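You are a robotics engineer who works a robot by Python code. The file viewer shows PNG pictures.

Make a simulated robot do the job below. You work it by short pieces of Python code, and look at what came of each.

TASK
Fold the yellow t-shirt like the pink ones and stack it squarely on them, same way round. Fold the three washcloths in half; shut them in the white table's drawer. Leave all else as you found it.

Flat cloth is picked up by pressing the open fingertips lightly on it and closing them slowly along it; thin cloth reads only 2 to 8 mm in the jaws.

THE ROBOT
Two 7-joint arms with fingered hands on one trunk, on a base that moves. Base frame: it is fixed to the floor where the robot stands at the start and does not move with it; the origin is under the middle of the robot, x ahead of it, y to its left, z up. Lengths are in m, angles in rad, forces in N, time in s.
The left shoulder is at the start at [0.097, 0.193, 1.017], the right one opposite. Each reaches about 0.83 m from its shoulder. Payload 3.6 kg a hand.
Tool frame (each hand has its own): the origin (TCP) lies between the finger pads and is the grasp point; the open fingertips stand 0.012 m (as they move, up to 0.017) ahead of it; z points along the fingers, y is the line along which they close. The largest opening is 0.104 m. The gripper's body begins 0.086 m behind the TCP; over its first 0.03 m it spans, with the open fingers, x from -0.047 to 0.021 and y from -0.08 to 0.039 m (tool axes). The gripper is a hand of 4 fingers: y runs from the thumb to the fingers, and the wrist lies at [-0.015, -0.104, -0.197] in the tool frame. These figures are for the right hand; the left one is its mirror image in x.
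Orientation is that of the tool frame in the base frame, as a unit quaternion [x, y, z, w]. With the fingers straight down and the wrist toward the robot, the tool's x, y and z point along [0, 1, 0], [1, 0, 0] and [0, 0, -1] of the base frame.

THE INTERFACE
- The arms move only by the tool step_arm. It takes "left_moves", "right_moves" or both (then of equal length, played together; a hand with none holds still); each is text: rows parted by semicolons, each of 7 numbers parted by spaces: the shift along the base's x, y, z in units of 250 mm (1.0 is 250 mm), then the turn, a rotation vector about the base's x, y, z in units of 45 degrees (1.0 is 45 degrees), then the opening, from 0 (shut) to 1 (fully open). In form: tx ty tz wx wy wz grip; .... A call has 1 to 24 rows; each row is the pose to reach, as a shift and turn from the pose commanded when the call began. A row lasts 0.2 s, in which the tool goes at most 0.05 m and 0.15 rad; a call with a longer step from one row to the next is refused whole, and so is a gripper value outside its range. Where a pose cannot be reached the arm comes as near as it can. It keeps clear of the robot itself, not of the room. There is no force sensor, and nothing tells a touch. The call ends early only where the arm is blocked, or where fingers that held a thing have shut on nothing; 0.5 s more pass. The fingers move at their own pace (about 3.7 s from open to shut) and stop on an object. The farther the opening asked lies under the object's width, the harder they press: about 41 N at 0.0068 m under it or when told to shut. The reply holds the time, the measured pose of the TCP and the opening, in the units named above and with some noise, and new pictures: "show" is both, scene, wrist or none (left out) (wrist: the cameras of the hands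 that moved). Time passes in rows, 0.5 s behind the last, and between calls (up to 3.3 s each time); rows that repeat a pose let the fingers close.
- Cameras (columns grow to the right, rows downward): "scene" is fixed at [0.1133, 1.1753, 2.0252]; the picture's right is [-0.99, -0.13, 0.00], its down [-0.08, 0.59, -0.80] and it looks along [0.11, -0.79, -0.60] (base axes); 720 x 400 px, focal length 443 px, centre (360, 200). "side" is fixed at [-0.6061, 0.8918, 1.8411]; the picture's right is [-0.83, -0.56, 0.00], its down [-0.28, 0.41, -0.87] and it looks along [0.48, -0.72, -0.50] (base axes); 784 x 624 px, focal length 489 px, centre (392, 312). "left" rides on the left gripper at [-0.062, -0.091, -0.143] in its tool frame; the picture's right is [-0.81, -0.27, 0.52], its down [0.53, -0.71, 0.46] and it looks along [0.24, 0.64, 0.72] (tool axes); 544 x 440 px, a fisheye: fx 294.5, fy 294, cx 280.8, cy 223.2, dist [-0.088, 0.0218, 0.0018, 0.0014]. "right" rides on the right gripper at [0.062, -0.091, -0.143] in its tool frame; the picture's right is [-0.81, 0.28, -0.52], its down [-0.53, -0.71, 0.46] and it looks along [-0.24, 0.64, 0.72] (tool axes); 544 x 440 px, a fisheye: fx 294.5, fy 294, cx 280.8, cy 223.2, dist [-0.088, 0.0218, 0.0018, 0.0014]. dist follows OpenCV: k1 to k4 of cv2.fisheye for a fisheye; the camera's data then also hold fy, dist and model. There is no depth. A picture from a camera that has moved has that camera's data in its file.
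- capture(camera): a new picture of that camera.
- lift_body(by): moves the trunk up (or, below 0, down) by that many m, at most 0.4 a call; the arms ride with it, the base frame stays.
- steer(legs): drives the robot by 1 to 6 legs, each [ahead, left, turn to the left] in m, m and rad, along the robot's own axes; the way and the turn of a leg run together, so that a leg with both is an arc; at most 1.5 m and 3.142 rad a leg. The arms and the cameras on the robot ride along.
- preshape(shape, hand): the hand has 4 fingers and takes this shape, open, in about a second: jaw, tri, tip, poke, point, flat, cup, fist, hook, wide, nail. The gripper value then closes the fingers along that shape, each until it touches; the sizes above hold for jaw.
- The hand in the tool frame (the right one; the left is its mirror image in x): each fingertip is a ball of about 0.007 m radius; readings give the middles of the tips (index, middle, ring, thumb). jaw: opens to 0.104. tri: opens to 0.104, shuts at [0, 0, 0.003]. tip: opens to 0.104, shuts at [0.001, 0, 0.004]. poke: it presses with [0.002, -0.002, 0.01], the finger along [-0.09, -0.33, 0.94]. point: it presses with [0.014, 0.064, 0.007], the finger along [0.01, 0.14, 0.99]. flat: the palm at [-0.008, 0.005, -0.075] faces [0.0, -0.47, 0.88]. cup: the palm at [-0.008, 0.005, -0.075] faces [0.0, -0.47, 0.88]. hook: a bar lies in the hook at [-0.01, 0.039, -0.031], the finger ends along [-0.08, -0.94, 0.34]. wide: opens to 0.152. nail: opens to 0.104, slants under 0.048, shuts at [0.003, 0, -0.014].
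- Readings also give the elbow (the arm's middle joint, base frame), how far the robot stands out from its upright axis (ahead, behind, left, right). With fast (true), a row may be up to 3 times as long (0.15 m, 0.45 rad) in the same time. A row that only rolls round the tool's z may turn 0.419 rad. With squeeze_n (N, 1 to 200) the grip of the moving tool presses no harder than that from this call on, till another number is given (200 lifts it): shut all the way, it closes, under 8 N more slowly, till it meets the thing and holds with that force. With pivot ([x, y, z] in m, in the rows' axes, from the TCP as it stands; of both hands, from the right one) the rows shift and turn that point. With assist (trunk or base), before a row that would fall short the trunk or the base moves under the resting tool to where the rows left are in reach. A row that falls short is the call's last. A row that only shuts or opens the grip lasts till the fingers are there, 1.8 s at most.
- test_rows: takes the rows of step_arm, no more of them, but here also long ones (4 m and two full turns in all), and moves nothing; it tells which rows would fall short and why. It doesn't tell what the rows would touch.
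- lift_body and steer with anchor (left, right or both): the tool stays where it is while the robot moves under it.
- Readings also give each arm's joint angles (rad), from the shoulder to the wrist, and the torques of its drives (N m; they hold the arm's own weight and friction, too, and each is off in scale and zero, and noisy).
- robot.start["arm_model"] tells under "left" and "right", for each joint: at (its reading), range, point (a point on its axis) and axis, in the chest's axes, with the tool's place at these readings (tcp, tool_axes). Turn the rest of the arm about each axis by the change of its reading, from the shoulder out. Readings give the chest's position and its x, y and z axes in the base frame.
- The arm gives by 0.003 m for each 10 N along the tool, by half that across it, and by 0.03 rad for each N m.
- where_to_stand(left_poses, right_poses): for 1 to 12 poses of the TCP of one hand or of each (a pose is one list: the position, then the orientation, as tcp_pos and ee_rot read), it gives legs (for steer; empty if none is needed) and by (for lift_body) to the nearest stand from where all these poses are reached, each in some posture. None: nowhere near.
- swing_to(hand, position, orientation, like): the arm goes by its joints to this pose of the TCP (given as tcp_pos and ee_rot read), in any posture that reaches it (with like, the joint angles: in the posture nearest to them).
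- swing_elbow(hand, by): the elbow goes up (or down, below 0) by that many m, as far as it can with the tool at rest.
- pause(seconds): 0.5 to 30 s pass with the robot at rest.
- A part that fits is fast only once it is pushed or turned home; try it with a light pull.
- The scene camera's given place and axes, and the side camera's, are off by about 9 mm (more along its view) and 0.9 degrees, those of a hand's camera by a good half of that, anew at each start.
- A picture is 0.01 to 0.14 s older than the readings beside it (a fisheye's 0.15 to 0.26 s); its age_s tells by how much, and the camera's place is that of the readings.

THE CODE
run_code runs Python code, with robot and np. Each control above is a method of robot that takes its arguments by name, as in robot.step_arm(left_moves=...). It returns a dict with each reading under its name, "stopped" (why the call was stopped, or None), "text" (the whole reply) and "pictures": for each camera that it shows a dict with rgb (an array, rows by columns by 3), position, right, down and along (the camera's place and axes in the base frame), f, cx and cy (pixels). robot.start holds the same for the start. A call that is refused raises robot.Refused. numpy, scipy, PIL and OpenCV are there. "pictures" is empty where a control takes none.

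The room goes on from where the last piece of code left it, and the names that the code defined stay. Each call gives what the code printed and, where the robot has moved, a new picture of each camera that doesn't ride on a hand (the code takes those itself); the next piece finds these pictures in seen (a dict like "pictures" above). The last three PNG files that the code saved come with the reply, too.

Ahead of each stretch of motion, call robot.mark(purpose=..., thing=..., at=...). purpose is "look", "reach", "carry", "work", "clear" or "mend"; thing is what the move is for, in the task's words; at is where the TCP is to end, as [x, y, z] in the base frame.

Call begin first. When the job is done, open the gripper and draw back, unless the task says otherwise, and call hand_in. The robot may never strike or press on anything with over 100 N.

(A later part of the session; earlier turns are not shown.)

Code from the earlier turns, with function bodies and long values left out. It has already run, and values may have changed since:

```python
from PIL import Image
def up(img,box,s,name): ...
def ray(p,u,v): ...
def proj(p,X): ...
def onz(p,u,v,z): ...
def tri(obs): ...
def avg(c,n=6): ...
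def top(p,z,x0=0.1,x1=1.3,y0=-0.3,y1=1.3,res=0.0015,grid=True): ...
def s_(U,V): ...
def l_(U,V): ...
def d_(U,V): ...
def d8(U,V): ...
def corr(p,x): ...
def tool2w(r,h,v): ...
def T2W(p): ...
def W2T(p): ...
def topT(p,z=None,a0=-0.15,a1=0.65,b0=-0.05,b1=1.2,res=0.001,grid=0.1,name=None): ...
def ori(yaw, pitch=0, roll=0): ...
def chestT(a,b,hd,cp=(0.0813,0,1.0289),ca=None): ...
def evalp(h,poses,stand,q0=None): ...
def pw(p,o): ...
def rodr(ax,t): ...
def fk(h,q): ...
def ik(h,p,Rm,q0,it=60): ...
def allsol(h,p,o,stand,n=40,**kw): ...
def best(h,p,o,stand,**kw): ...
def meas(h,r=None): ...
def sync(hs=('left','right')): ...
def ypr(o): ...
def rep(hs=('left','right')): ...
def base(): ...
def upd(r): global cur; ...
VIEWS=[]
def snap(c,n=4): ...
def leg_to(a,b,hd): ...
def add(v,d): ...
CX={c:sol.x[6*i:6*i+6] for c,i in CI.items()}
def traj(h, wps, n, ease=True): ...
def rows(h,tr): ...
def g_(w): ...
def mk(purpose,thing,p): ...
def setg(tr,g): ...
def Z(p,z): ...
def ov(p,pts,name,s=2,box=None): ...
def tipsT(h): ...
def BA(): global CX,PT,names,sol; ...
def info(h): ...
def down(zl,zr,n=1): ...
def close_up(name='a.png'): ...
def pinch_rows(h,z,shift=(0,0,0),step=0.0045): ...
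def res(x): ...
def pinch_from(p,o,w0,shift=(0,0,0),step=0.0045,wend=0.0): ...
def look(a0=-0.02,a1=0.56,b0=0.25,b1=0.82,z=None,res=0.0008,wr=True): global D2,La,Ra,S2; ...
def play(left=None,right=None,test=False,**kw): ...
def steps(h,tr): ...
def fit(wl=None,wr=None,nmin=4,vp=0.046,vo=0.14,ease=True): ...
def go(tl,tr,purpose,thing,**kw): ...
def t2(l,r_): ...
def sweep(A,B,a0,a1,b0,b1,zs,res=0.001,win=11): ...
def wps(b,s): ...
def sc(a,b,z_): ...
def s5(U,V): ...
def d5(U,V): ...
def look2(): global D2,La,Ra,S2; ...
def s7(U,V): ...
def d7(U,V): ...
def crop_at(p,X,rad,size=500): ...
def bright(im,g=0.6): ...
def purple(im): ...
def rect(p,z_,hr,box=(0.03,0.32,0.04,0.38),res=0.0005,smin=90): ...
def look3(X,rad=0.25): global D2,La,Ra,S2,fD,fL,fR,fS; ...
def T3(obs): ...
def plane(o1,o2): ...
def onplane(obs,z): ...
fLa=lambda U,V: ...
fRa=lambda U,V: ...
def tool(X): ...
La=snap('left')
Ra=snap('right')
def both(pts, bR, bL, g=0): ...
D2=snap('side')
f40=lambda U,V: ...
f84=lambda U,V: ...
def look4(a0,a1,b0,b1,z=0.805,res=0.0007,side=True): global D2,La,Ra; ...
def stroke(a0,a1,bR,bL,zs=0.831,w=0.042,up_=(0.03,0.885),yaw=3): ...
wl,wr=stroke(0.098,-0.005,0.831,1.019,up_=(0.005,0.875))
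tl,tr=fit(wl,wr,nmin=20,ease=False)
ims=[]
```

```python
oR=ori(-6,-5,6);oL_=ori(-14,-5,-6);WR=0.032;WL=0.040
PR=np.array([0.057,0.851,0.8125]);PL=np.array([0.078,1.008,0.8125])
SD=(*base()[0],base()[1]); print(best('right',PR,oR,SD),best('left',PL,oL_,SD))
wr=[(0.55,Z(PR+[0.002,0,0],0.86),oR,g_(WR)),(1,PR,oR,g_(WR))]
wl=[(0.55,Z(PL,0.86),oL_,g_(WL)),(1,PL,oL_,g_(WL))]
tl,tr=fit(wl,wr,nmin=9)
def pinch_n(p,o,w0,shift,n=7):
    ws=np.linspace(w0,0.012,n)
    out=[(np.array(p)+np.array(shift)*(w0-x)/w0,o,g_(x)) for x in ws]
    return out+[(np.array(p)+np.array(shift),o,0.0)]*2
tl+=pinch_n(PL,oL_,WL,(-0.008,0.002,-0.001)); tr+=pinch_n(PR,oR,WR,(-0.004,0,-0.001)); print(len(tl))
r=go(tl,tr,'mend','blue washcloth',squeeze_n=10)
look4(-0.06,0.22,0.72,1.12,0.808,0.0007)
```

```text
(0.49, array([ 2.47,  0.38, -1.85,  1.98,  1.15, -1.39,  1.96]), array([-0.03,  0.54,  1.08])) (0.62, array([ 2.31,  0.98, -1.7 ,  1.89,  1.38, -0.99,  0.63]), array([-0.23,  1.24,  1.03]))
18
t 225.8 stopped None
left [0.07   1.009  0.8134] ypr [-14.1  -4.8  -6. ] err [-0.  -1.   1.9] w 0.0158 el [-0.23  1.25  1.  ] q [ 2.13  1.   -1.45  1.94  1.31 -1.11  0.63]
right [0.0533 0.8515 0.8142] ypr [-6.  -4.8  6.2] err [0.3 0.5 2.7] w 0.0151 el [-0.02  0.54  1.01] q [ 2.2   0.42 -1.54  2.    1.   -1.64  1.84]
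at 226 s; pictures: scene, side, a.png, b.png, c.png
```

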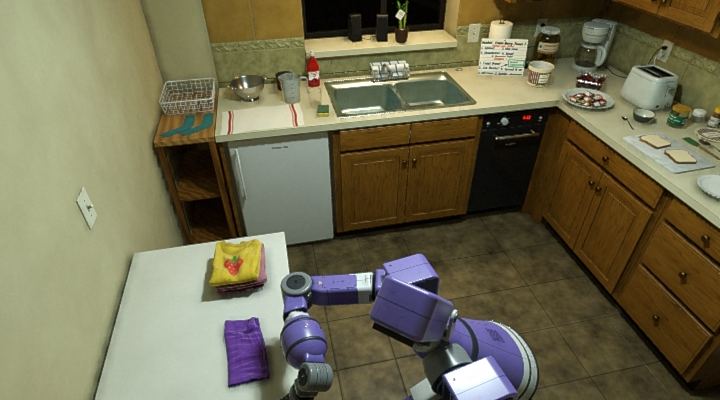

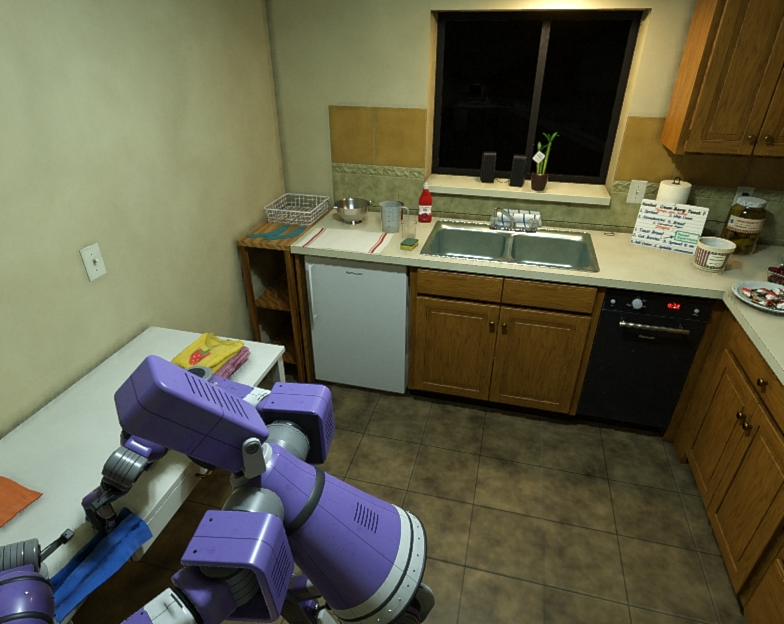

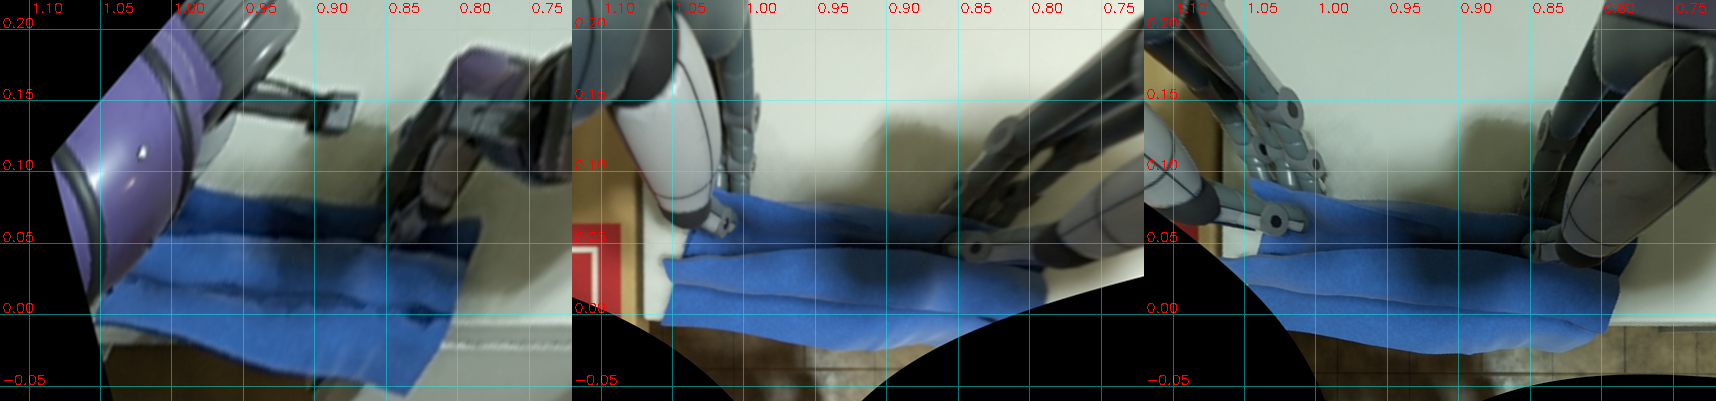

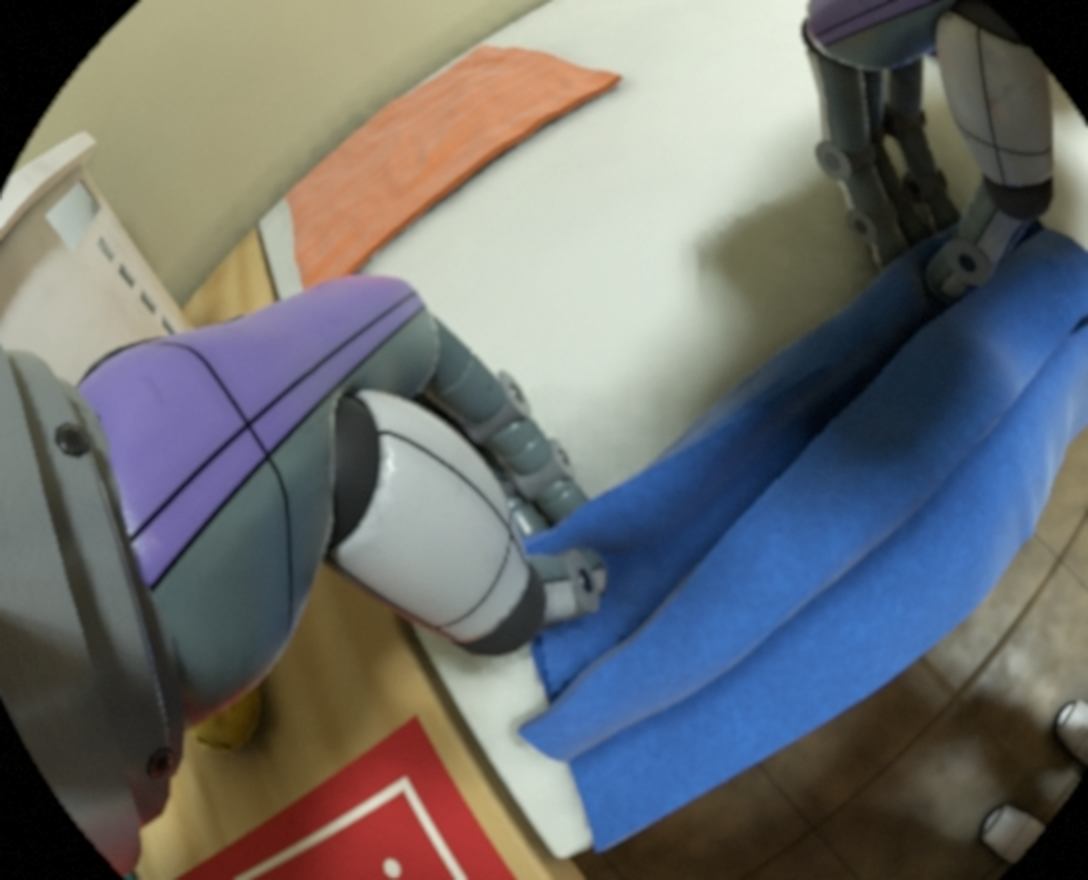

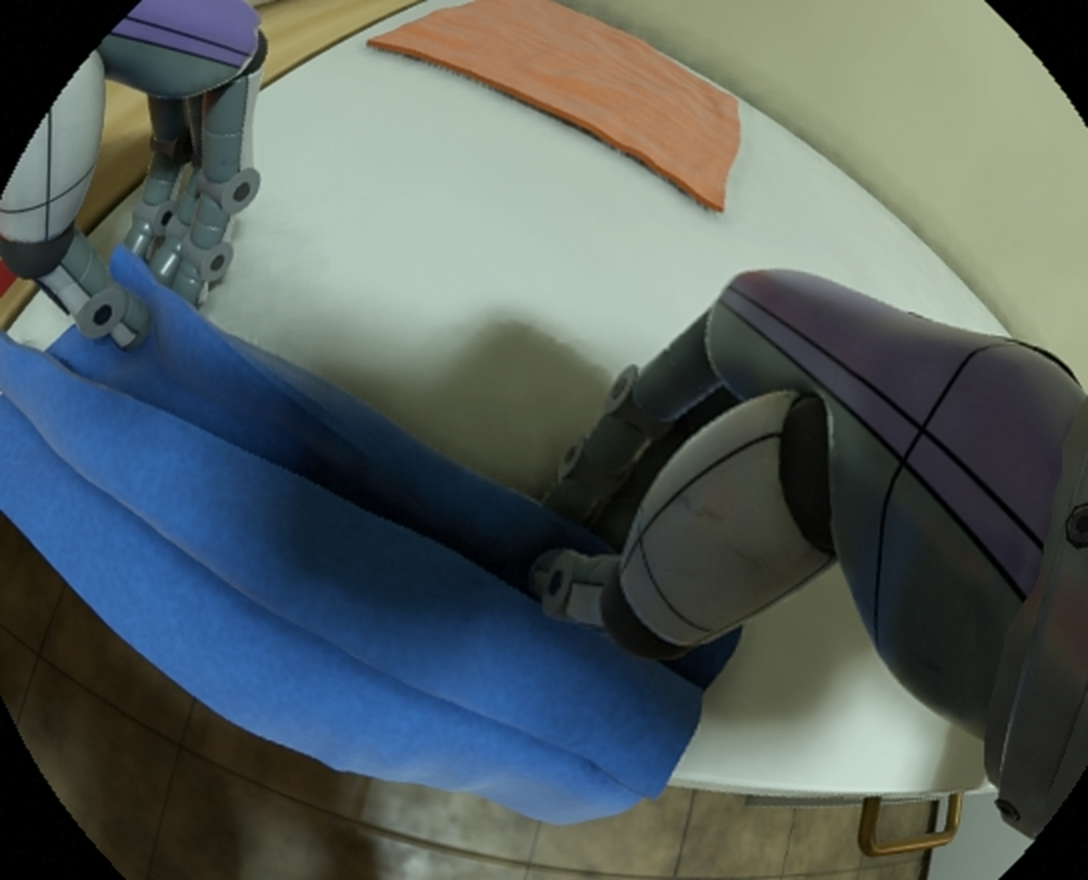

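```python
oR=ori(4,0,6);oL_=ori(-4,0,-6)
wr=[(0.35,[0.072,0.85,0.845],ori(-2,-3,6),0),(1,[0.07,0.846,0.94],oR,0)]
wl=[(0.35,[0.078,1.007,0.845],ori(-10,-3,-6),0),(1,[0.07,1.004,0.94],oL_,0)]
tl,tr=fit(wl,wr,nmin=10)
r=go(tl,tr,'mend','blue washcloth',squeeze_n=10)
look4(-0.06,0.22,0.72,1.12,0.808,0.0007)
i2,fD=crop_at(D2,[0.07,0.9,0.87],0.18,800); Image.fromarray(bright(i2,0.7)).save('a.png')
```

```text
t 229.2 stopped None
left [0.0691 1.0033 0.9398] ypr [-4.1  0.1 -6.3] err [-0.9 -0.7 -0.2] w 0.0092 el [-0.23  1.24  1.05] q [ 2.36  0.98 -1.34  1.98  1.38 -1.34  0.85]
right [0.0692 0.8463 0.939 ] ypr [ 4.2 -0.2  5.9] err [-0.8  0.3 -1. ] w 0.0094 el [-0.03  0.52  1.08] q [ 2.42  0.47 -1.39  1.96  1.19 -1.64  1.54]
at 231 s; pictures: scene, side, b.png, c.png, a.png
```

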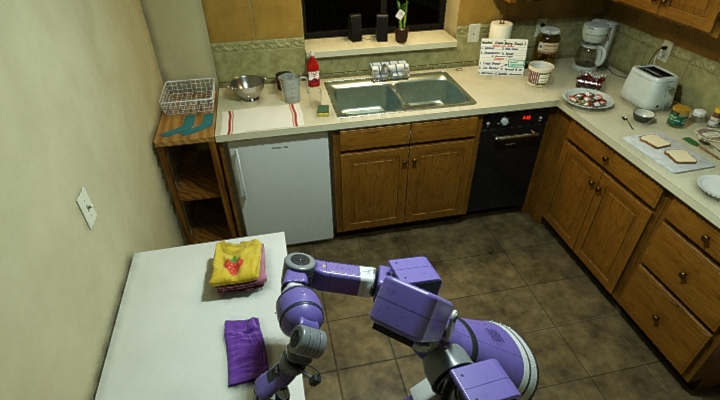

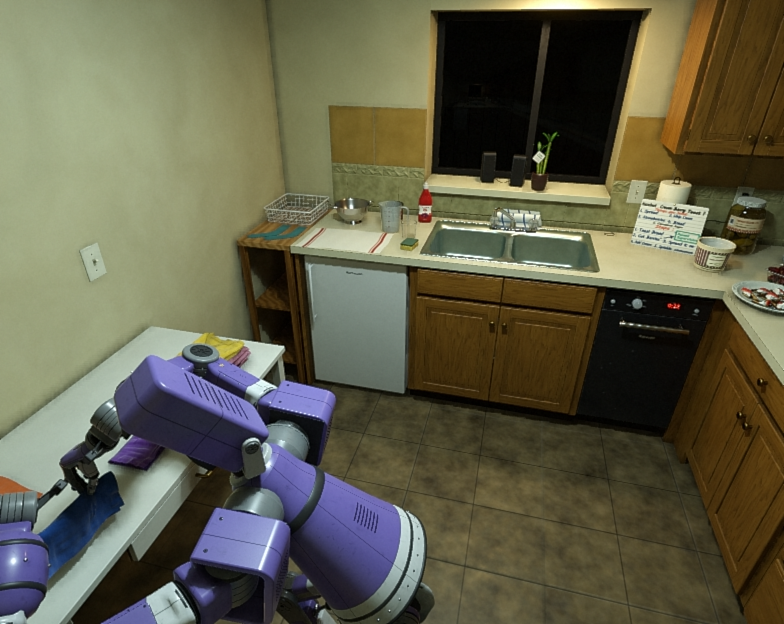

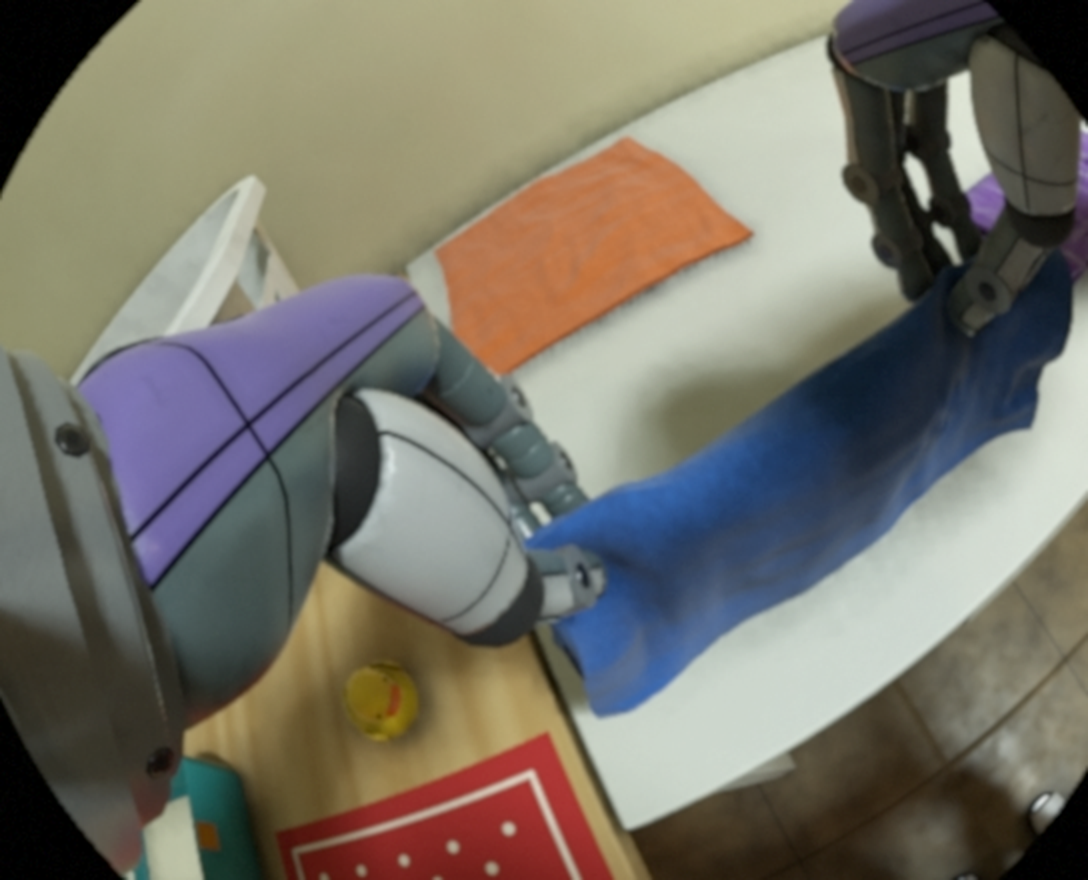

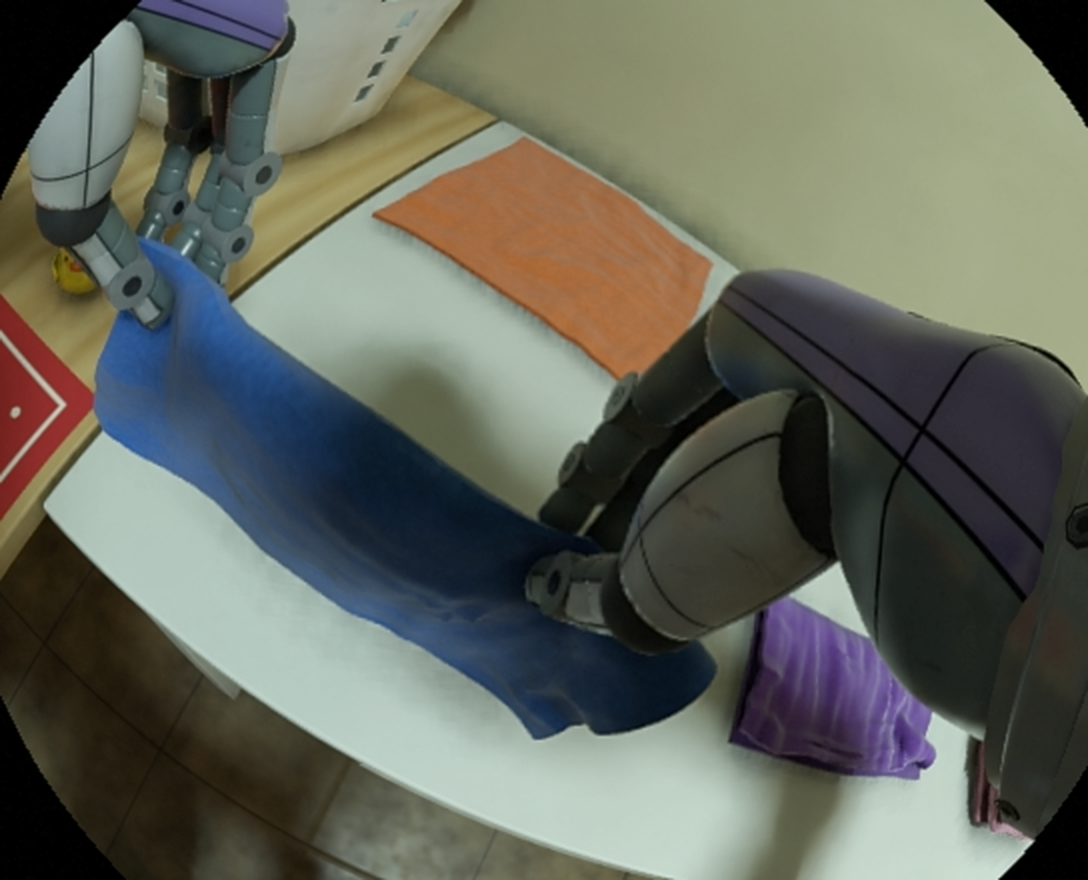

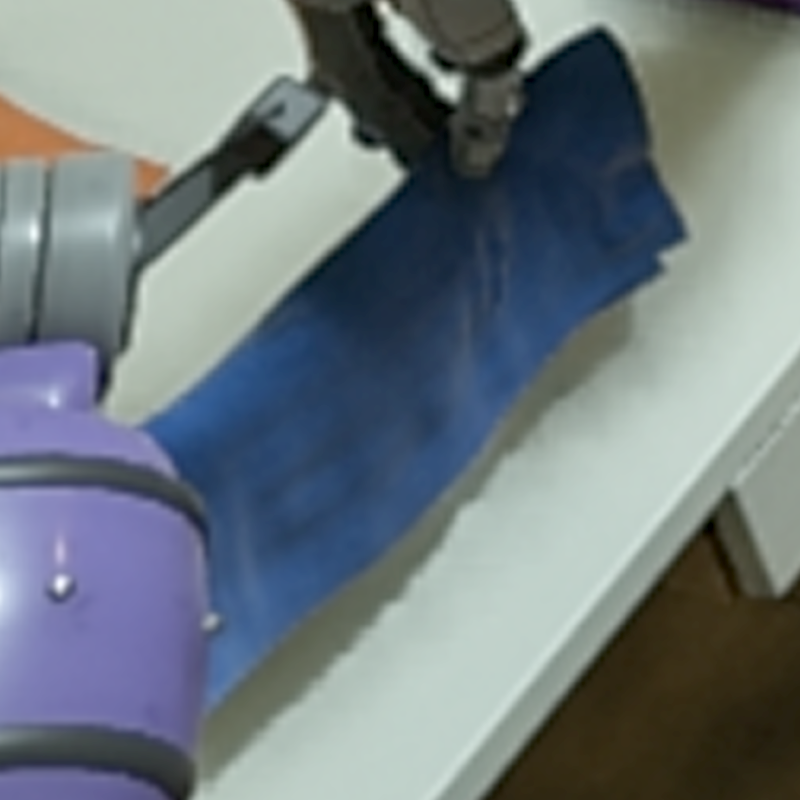

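```python
print(T3([fD(688,237),(Ra,535/2,740/2),(La,1032/2,428/2)]))
print(T3([fD(603,28),(Ra,712/2,660/2)]))
print(T3([(Ra,100/2,425/2),(La,598/2,715/2)]))
SD=(*base()[0],base()[1])
for P_,pt in (([0.03,0.77,0.92],0),([0.12,0.77,0.825],-20)):
    print(best('right',P_,ori(4,pt,6),SD),best('left',np.add(P_,[0,0.158,0]),ori(-4,pt,-6),SD))
```

```text
(array([0.038, 0.801, 0.846]), [0.0019, 0.0034, 0.0028])
(array([0.067, 0.781, 0.933]), [0.0011, 0.0011])
(array([0.046, 1.046, 0.846]), [0.003, 0.003])
(0.25, array([ 2.55,  0.74, -1.57,  2.26,  1.26, -1.52,  1.64]), array([-0.07,  0.44,  1.1 ])) (0.33, array([ 2.53,  0.89, -1.58,  2.18,  1.32, -1.28,  1.19]), array([-0.21,  1.22,  1.08]))
(0.62, array([ 2.35,  0.61, -1.67,  1.67,  1.44, -1.34,  1.2 ]), array([-0.04,  0.48,  1.05])) (0.64, array([ 2.33,  0.56, -1.66,  1.51,  1.53, -1.27,  0.8 ]), array([-0.13,  1.15,  1.05]))
at 231 s; pictures: none, as the robot has not moved
```

```python
def both2(pts,bR,bL,yaw=4,roll=6,y0=0):
    # pts: (s,a,db,z,pitch,w)
    wr=[(s,[a,bR+db,z],ori(y0+yaw,pt,roll),g_(w) if w else 0) for s,a,db,z,pt,w in pts]
    wl=[(s,[a,bL+db,z],ori(y0-yaw,pt,-roll),g_(w) if w else 0) for s,a,db,z,pt,w in pts]
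    return wl,wr
wl,wr=both2([(0.42,0.055,0,0.912,0,0),(0.6,0.074,0,0.88,-5,0),(0.82,0.104,0,0.846,-13,0),(1,0.124,0,0.825,-20,0)],0.773,0.931)
tl,tr=fit(wl,wr,nmin=14)
r=go(tl,tr,'mend','blue washcloth',squeeze_n=10)
wl,wr=both2([(0.25,0.127,0,0.826,-20,0.03),(0.35,0.131,0,0.827,-20,0.035),(0.62,0.158,0,0.836,-15,0.038),(1,0.20,0.01,0.89,-5,0.046)],0.773,0.931)
tl,tr=fit(wl,wr,nmin=11,ease=False)
r=go(tl,tr,'clear','blue washcloth')
look4(-0.03,0.62,0.66,1.10,0.808,0.0007)
```

```text
t 234.3 stopped None
left [0.1229 0.9303 0.8247] ypr [ -3.9 -20.1  -6. ] err [-1.1 -0.7 -0.3] w 0.0083 el [-0.13  1.15  1.02] q [ 2.22  0.55 -1.48  1.49  1.43 -1.38  0.79]
right [0.1229 0.7731 0.8245] ypr [  4.  -20.    6.2] err [-1.1  0.1 -0.5] w 0.0065 el [-0.04  0.48  1.01] q [ 2.2   0.61 -1.45  1.66  1.33 -1.47  1.17]
t 237.6 stopped None
left [0.1997 0.9406 0.8901] ypr [-3.9 -5.  -6. ] err [-0.3 -0.4  0.1] w 0.0456 el [-0.12  1.14  1.04] q [ 2.3   0.51 -1.44  1.34  1.34 -1.25  0.69]
right [0.1997 0.7832 0.8895] ypr [ 3.8 -5.3  5.9] err [-0.3  0.2 -0.5] w 0.0462 el [-0.03  0.5   1.04] q [ 2.31  0.54 -1.45  1.51  1.2  -1.39  1.09]
at 238 s; pictures: scene, side, a.png, b.png, c.png
```

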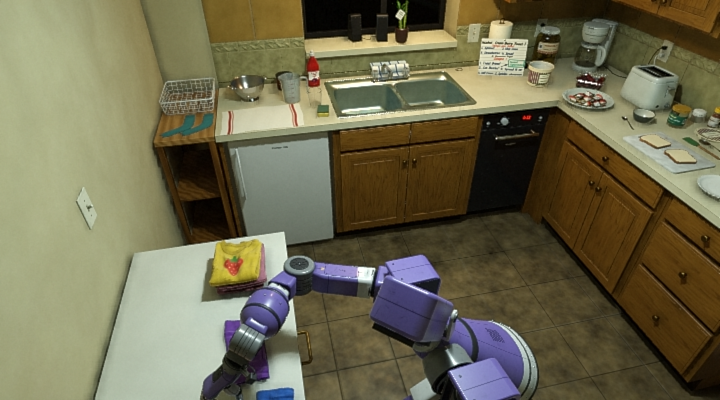

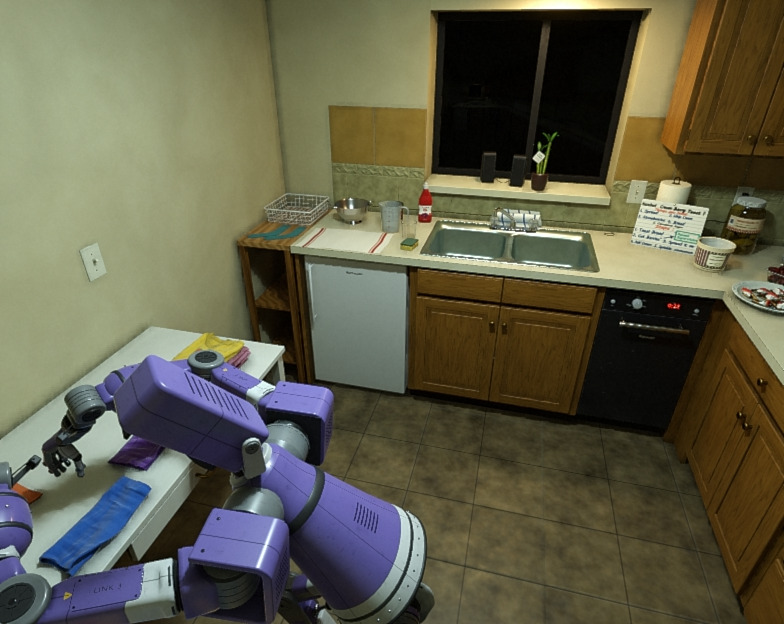

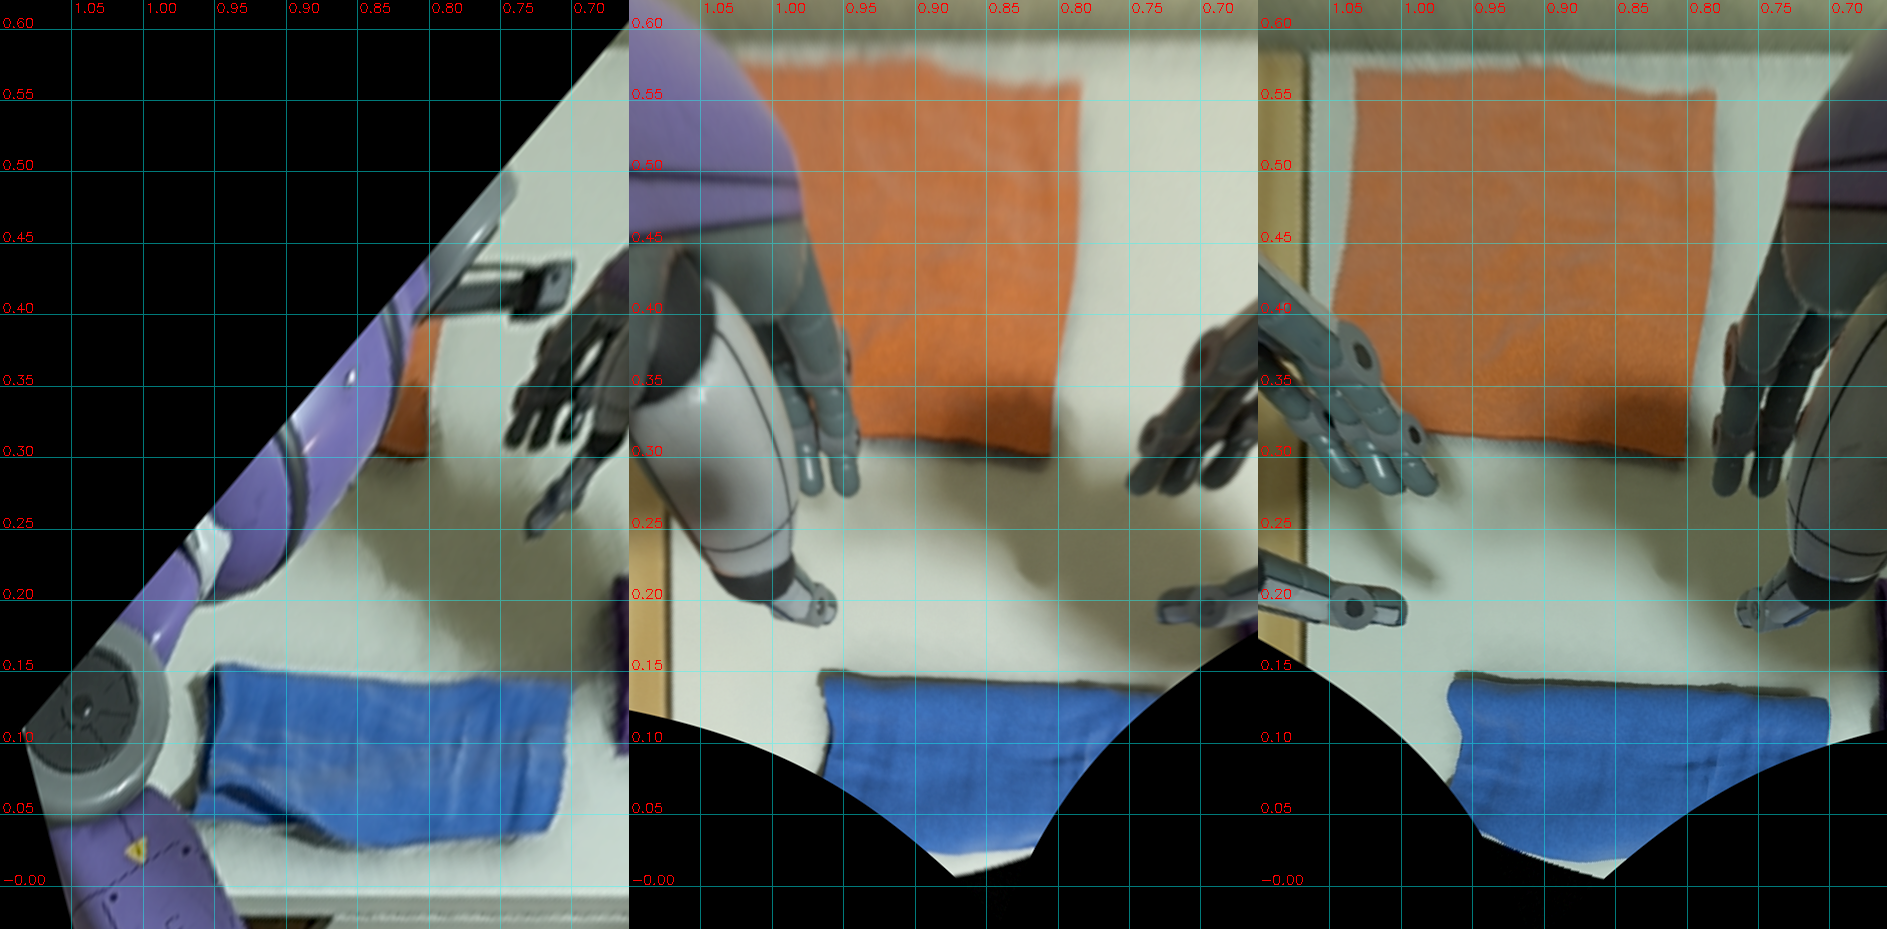

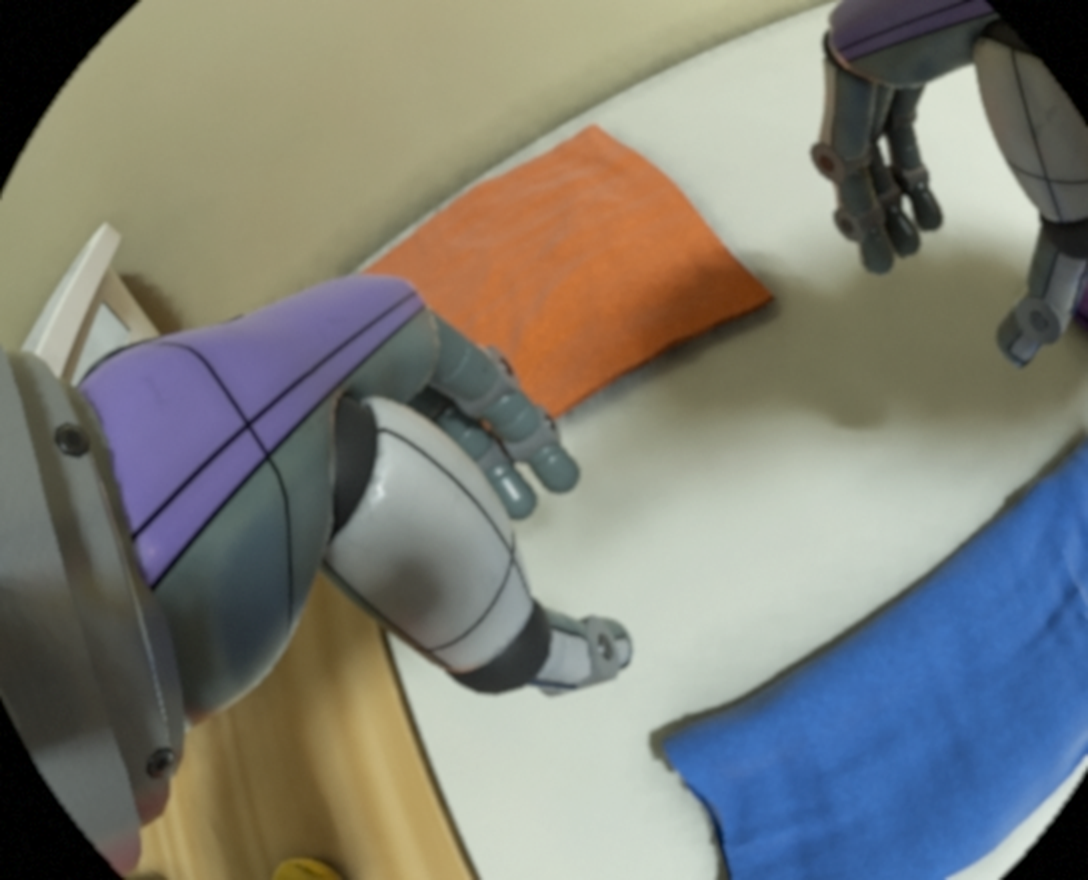

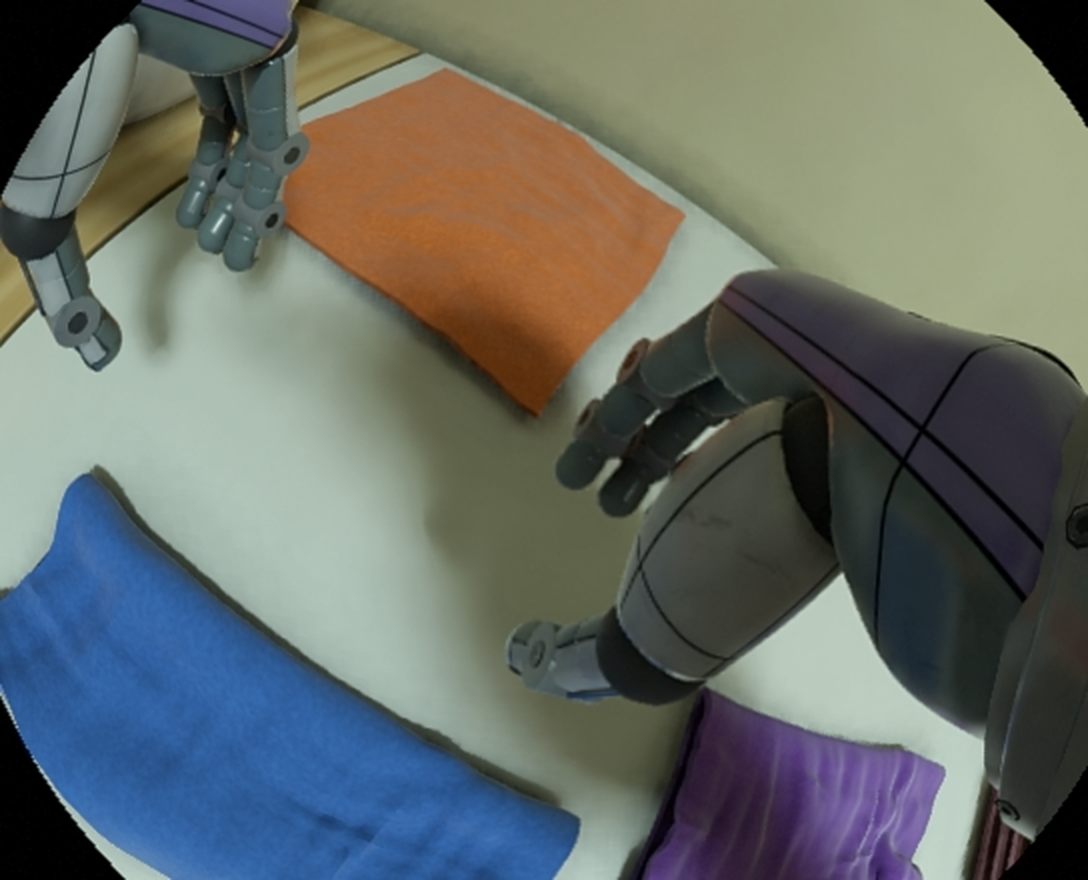

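```python
c=[]
for i,(cam,p) in enumerate(VIEWS):
    if cam in('left','right'):
        X=T2W([0.27,1.17,1.02]); v=X-p['position']; cs=v@p['along']/np.linalg.norm(v)
        uv=proj(p,X)
        if cs>0.45 and 20<uv[0]<524 and 15<uv[1]<425: c.append((i,cam,uv.round(0),W2T(p['position']).round(2)))
print(len(VIEWS))
for x in c[-22:]: print(x)
sel=[x[0] for x in c[-6:]]
ims=[bright(VIEWS[i][1]['rgb'],0.75) for i in sel]
Image.fromarray(np.vstack([np.hstack(ims[:3]),np.hstack(ims[3:6])])).save('a.png'); print(sel)
```

```text
193
(0, 'right', array([412.,  56.]), array([-0.3 ,  0.18,  1.09]))
(5, 'right', array([408.,  59.]), array([-0.01,  0.3 ,  1.09]))
(7, 'right', array([440.,  45.]), array([0.02, 0.28, 0.98]))
(9, 'right', array([445.,  41.]), array([0.01, 0.28, 0.96]))
(11, 'right', array([445.,  42.]), array([0.02, 0.28, 0.96]))
(13, 'right', array([445.,  42.]), array([0.02, 0.28, 0.96]))
(31, 'right', array([444.,  70.]), array([0.02, 0.45, 1.03]))
(36, 'right', array([471.,  60.]), array([0.02, 0.52, 0.95]))
(40, 'right', array([387., 120.]), array([0.02, 0.42, 0.91]))
(44, 'right', array([444.,  24.]), array([0.02, 0.4 , 1.04]))
(84, 'right', array([332., 101.]), array([0.11, 0.05, 1.22]))
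(88, 'right', array([402.,  32.]), array([0.11, 0.15, 1.15]))
(96, 'right', array([418.,  23.]), array([0.11, 0.24, 1.11]))
(173, 'left', array([ 76., 167.]), array([-0.05,  0.92,  1.04]))
(179, 'left', array([ 97., 156.]), array([-0.06,  0.96,  0.91]))
(182, 'left', array([ 46., 118.]), array([-0.07,  0.96,  1.03]))
(188, 'left', array([ 75., 177.]), array([-0.03,  0.96,  1.09]))
[88, 96, 173, 179, 182, 188]
at 238 s; pictures: a.png
```

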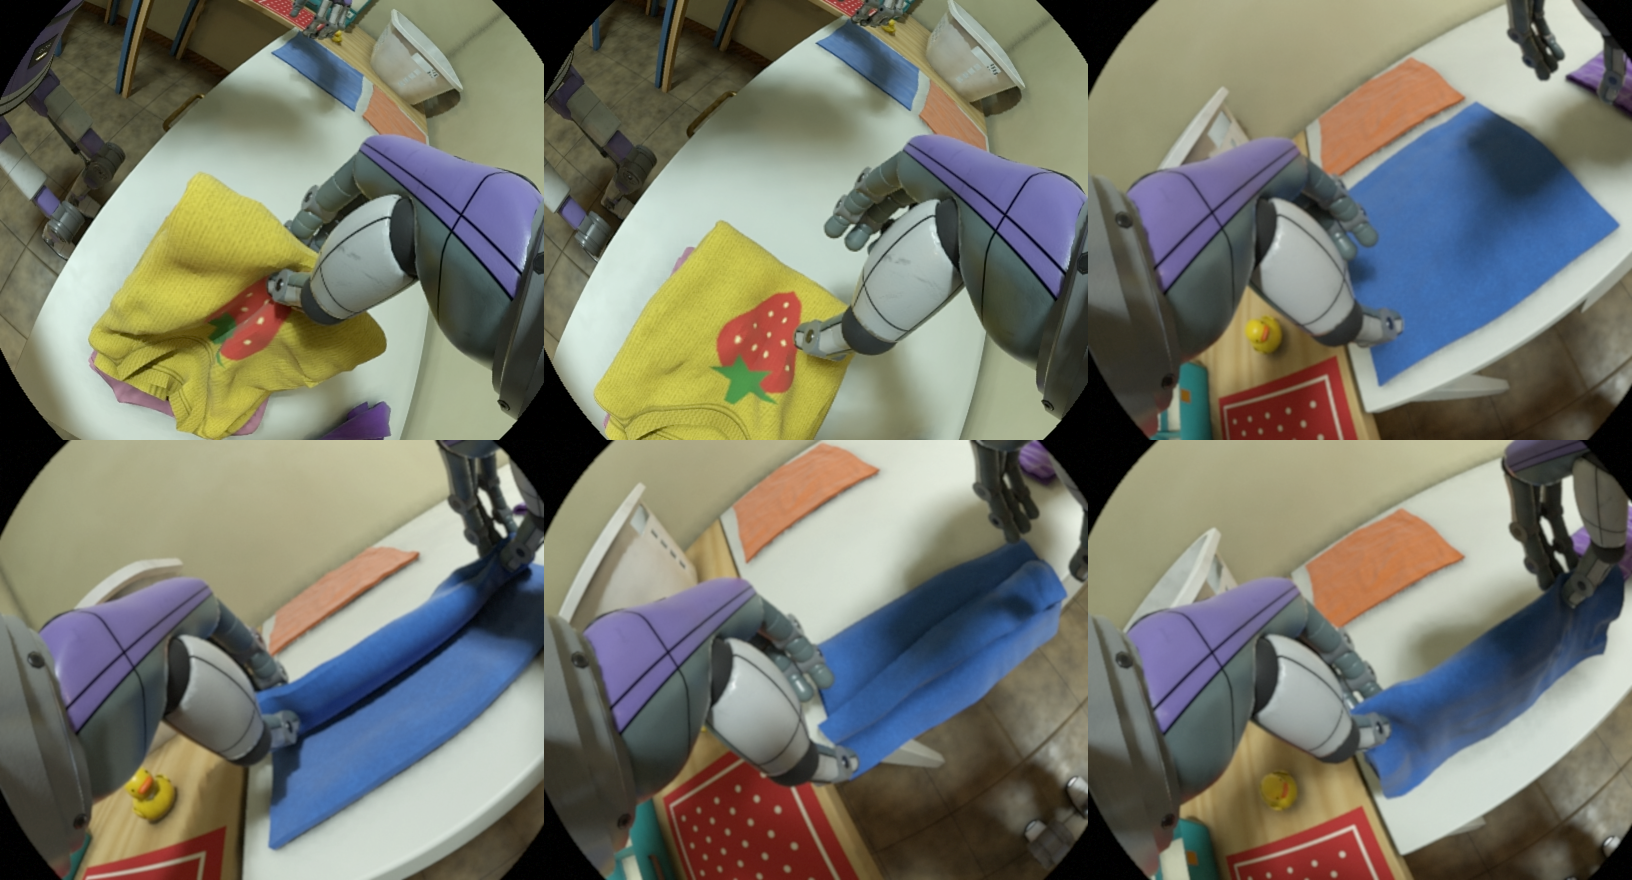

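```python
V_=lambda i:corr(VIEWS[i][1],CX[VIEWS[i][0]])
print(T3([(V_(173),1224-1088,87),(V_(182),641-544,483-440),(V_(188),1214-1088,528-440),(V_(179),180,560-440)]))
ims=[topT(V_(i),1.025,0.1,0.65,1.0,1.7,0.0015,0.05) for i in (84,88,96,188)]
Image.fromarray(bright(np.hstack(ims),0.9)).save('a.png')
SD=(-0.36,0.78,5)
for h,P_,o_ in (('left',[0.345,1.022,0.811],ori(0,0)),('right',[0.33,0.835,0.811],ori(0,0)),('left',[0.17,0.95,1.03],ori(-3,10)),('right',[0.17,0.76,1.03],ori(3,10)),('left',[0.36,0.95,0.88],ori(-3,0)),('right',[0.36,0.76,0.88],ori(3,0))):
    print(h,P_,best(h,P_,o_,SD))
```

```text
(array([0.508, 1.111, 1.021]), [0.0008, 0.0023, 0.0025, 0.001])
left [0.345, 1.022, 0.811] (0.85, array([ 2.11,  0.6 , -1.41,  1.23,  1.1 , -1.09,  0.61]), array([-0.02,  1.16,  0.99]))
right [0.33, 0.835, 0.811] (0.64, array([ 2.18,  0.24, -1.54,  1.24,  0.94, -1.3 ,  1.17]), array([0.07, 0.58, 1.01]))
left [0.17, 0.95, 1.03] (0.45, array([ 2.5 ,  0.83, -1.25,  2.03,  1.26, -1.55,  1.03]), array([-0.08,  1.21,  1.09]))
right [0.17, 0.76, 1.03] (0.26, array([ 2.56,  0.61, -1.31,  2.03,  1.21, -1.74,  1.36]), array([0.02, 0.46, 1.12]))
left [0.36, 0.95, 0.88] (0.75, array([ 2.18,  0.41, -1.27,  1.12,  1.07, -1.26,  0.56]), array([0.01, 1.1 , 1.01]))
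right [0.36, 0.76, 0.88] (0.7, array([ 2.26,  0.39, -1.44,  1.21,  1.06, -1.3 ,  0.89]), array([0.06, 0.53, 1.03]))
at 238 s; pictures: a.png
```

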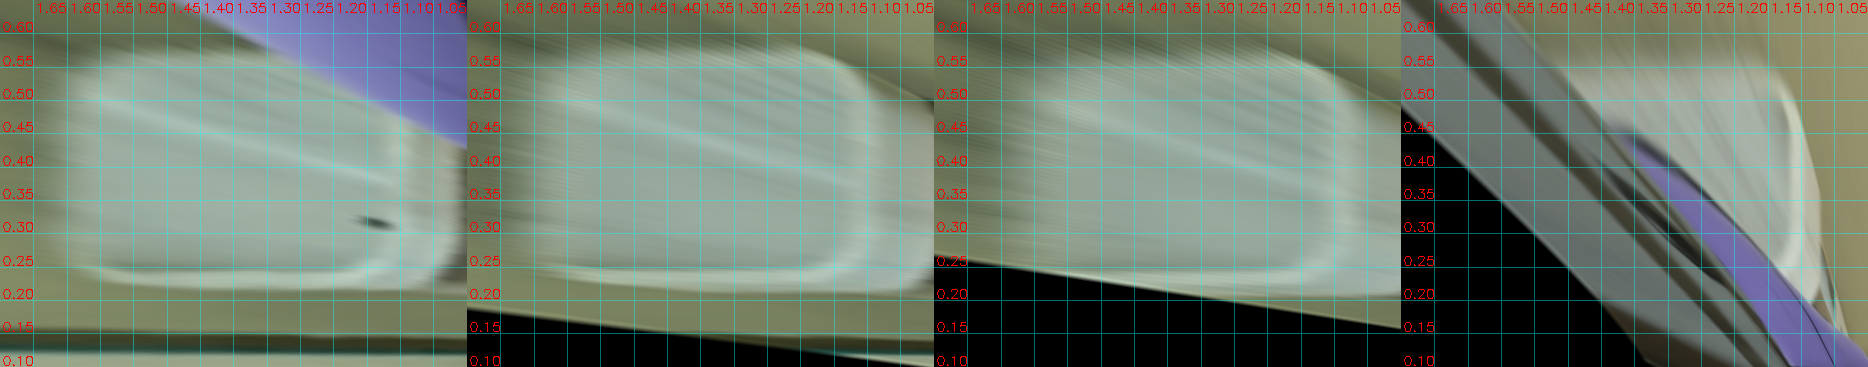

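```python
mk('reach','orange washcloth',[0.30,0.76,0.89])
upd(robot.steer(legs=[leg_to(-0.36,0.785,6)])); sync(); rep(); print(base())
oR=ori(13,3,7);oL_=ori(10,3,4);W0=0.044
PR=np.array([0.324,0.839,0.8115]);PL=np.array([0.341,1.008,0.8115])
SD=(*base()[0],base()[1]); print(best('right',PR,oR,SD),best('left',PL,oL_,SD))
print('wrist L',PL+oL_.apply([0.015,-0.104,-0.197]))
wr=[(0.6,Z(PR,0.845),oR,g_(W0)),(1,PR,oR,g_(W0))]
wl=[(0.6,Z(PL,0.845),oL_,g_(W0)),(1,PL,oL_,g_(W0))]
tl,tr=fit(wl,wr,nmin=9)
yl=Z(oL_.as_matrix()[:,1],0);yr=Z(oR.as_matrix()[:,1],0)
tl+=pinch_n(PL,oL_,W0,0.014*yl-[0,0,0.0005],8); tr+=pinch_n(PR,oR,W0,0.014*yr-[0,0,0.0005],8); print(len(tl))
r=go(tl,tr,'reach','orange washcloth',squeeze_n=10)
look4(0.1,0.62,0.72,1.12,0.806,0.0007)
```

```text
t 239.0 stopped None
left [0.3005 0.9342 0.8894] ypr [-5.9 -5.1 -5.9] err [0. 0. 0.] w 0.0457 el [-0.01  1.15  1.04] q [ 2.3   0.51 -1.44  1.35  1.34 -1.25  0.69]
right [0.2951 0.7769 0.8888] ypr [ 1.9 -5.2  5.9] err [0. 0. 0.] w 0.0462 el [0.05 0.5  1.04] q [ 2.31  0.54 -1.45  1.51  1.2  -1.38  1.1 ]
(array([-0.362,  0.788]), np.float64(6.017438765269302))
(0.83, array([ 2.12,  0.43, -1.47,  1.4 ,  0.98, -1.09,  1.  ]), array([0.06, 0.54, 0.99])) (0.8, array([ 2.16,  0.51, -1.52,  1.3 ,  0.92, -1.19,  0.95]), array([-0.01,  1.15,  1.  ]))
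wrist L [0.2283 0.9894 1.0034]
19
t 243.3 stopped None
left [0.3544 1.01   0.8129] ypr [9.9 3.2 4. ] err [-0.3 -0.5  1.9] w 0.0133 el [-0.01  1.14  1.01] q [ 2.2   0.49 -1.57  1.24  0.97 -1.14  0.93]
right [0.3374 0.8419 0.8131] ypr [12.9  3.3  7.1] err [-0.2 -0.3  2.1] w 0.0167 el [0.06 0.54 0.99] q [ 2.15  0.4  -1.5   1.35  1.01 -1.06  0.98]
at 243 s; pictures: scene, side, a.png, b.png, c.png
```

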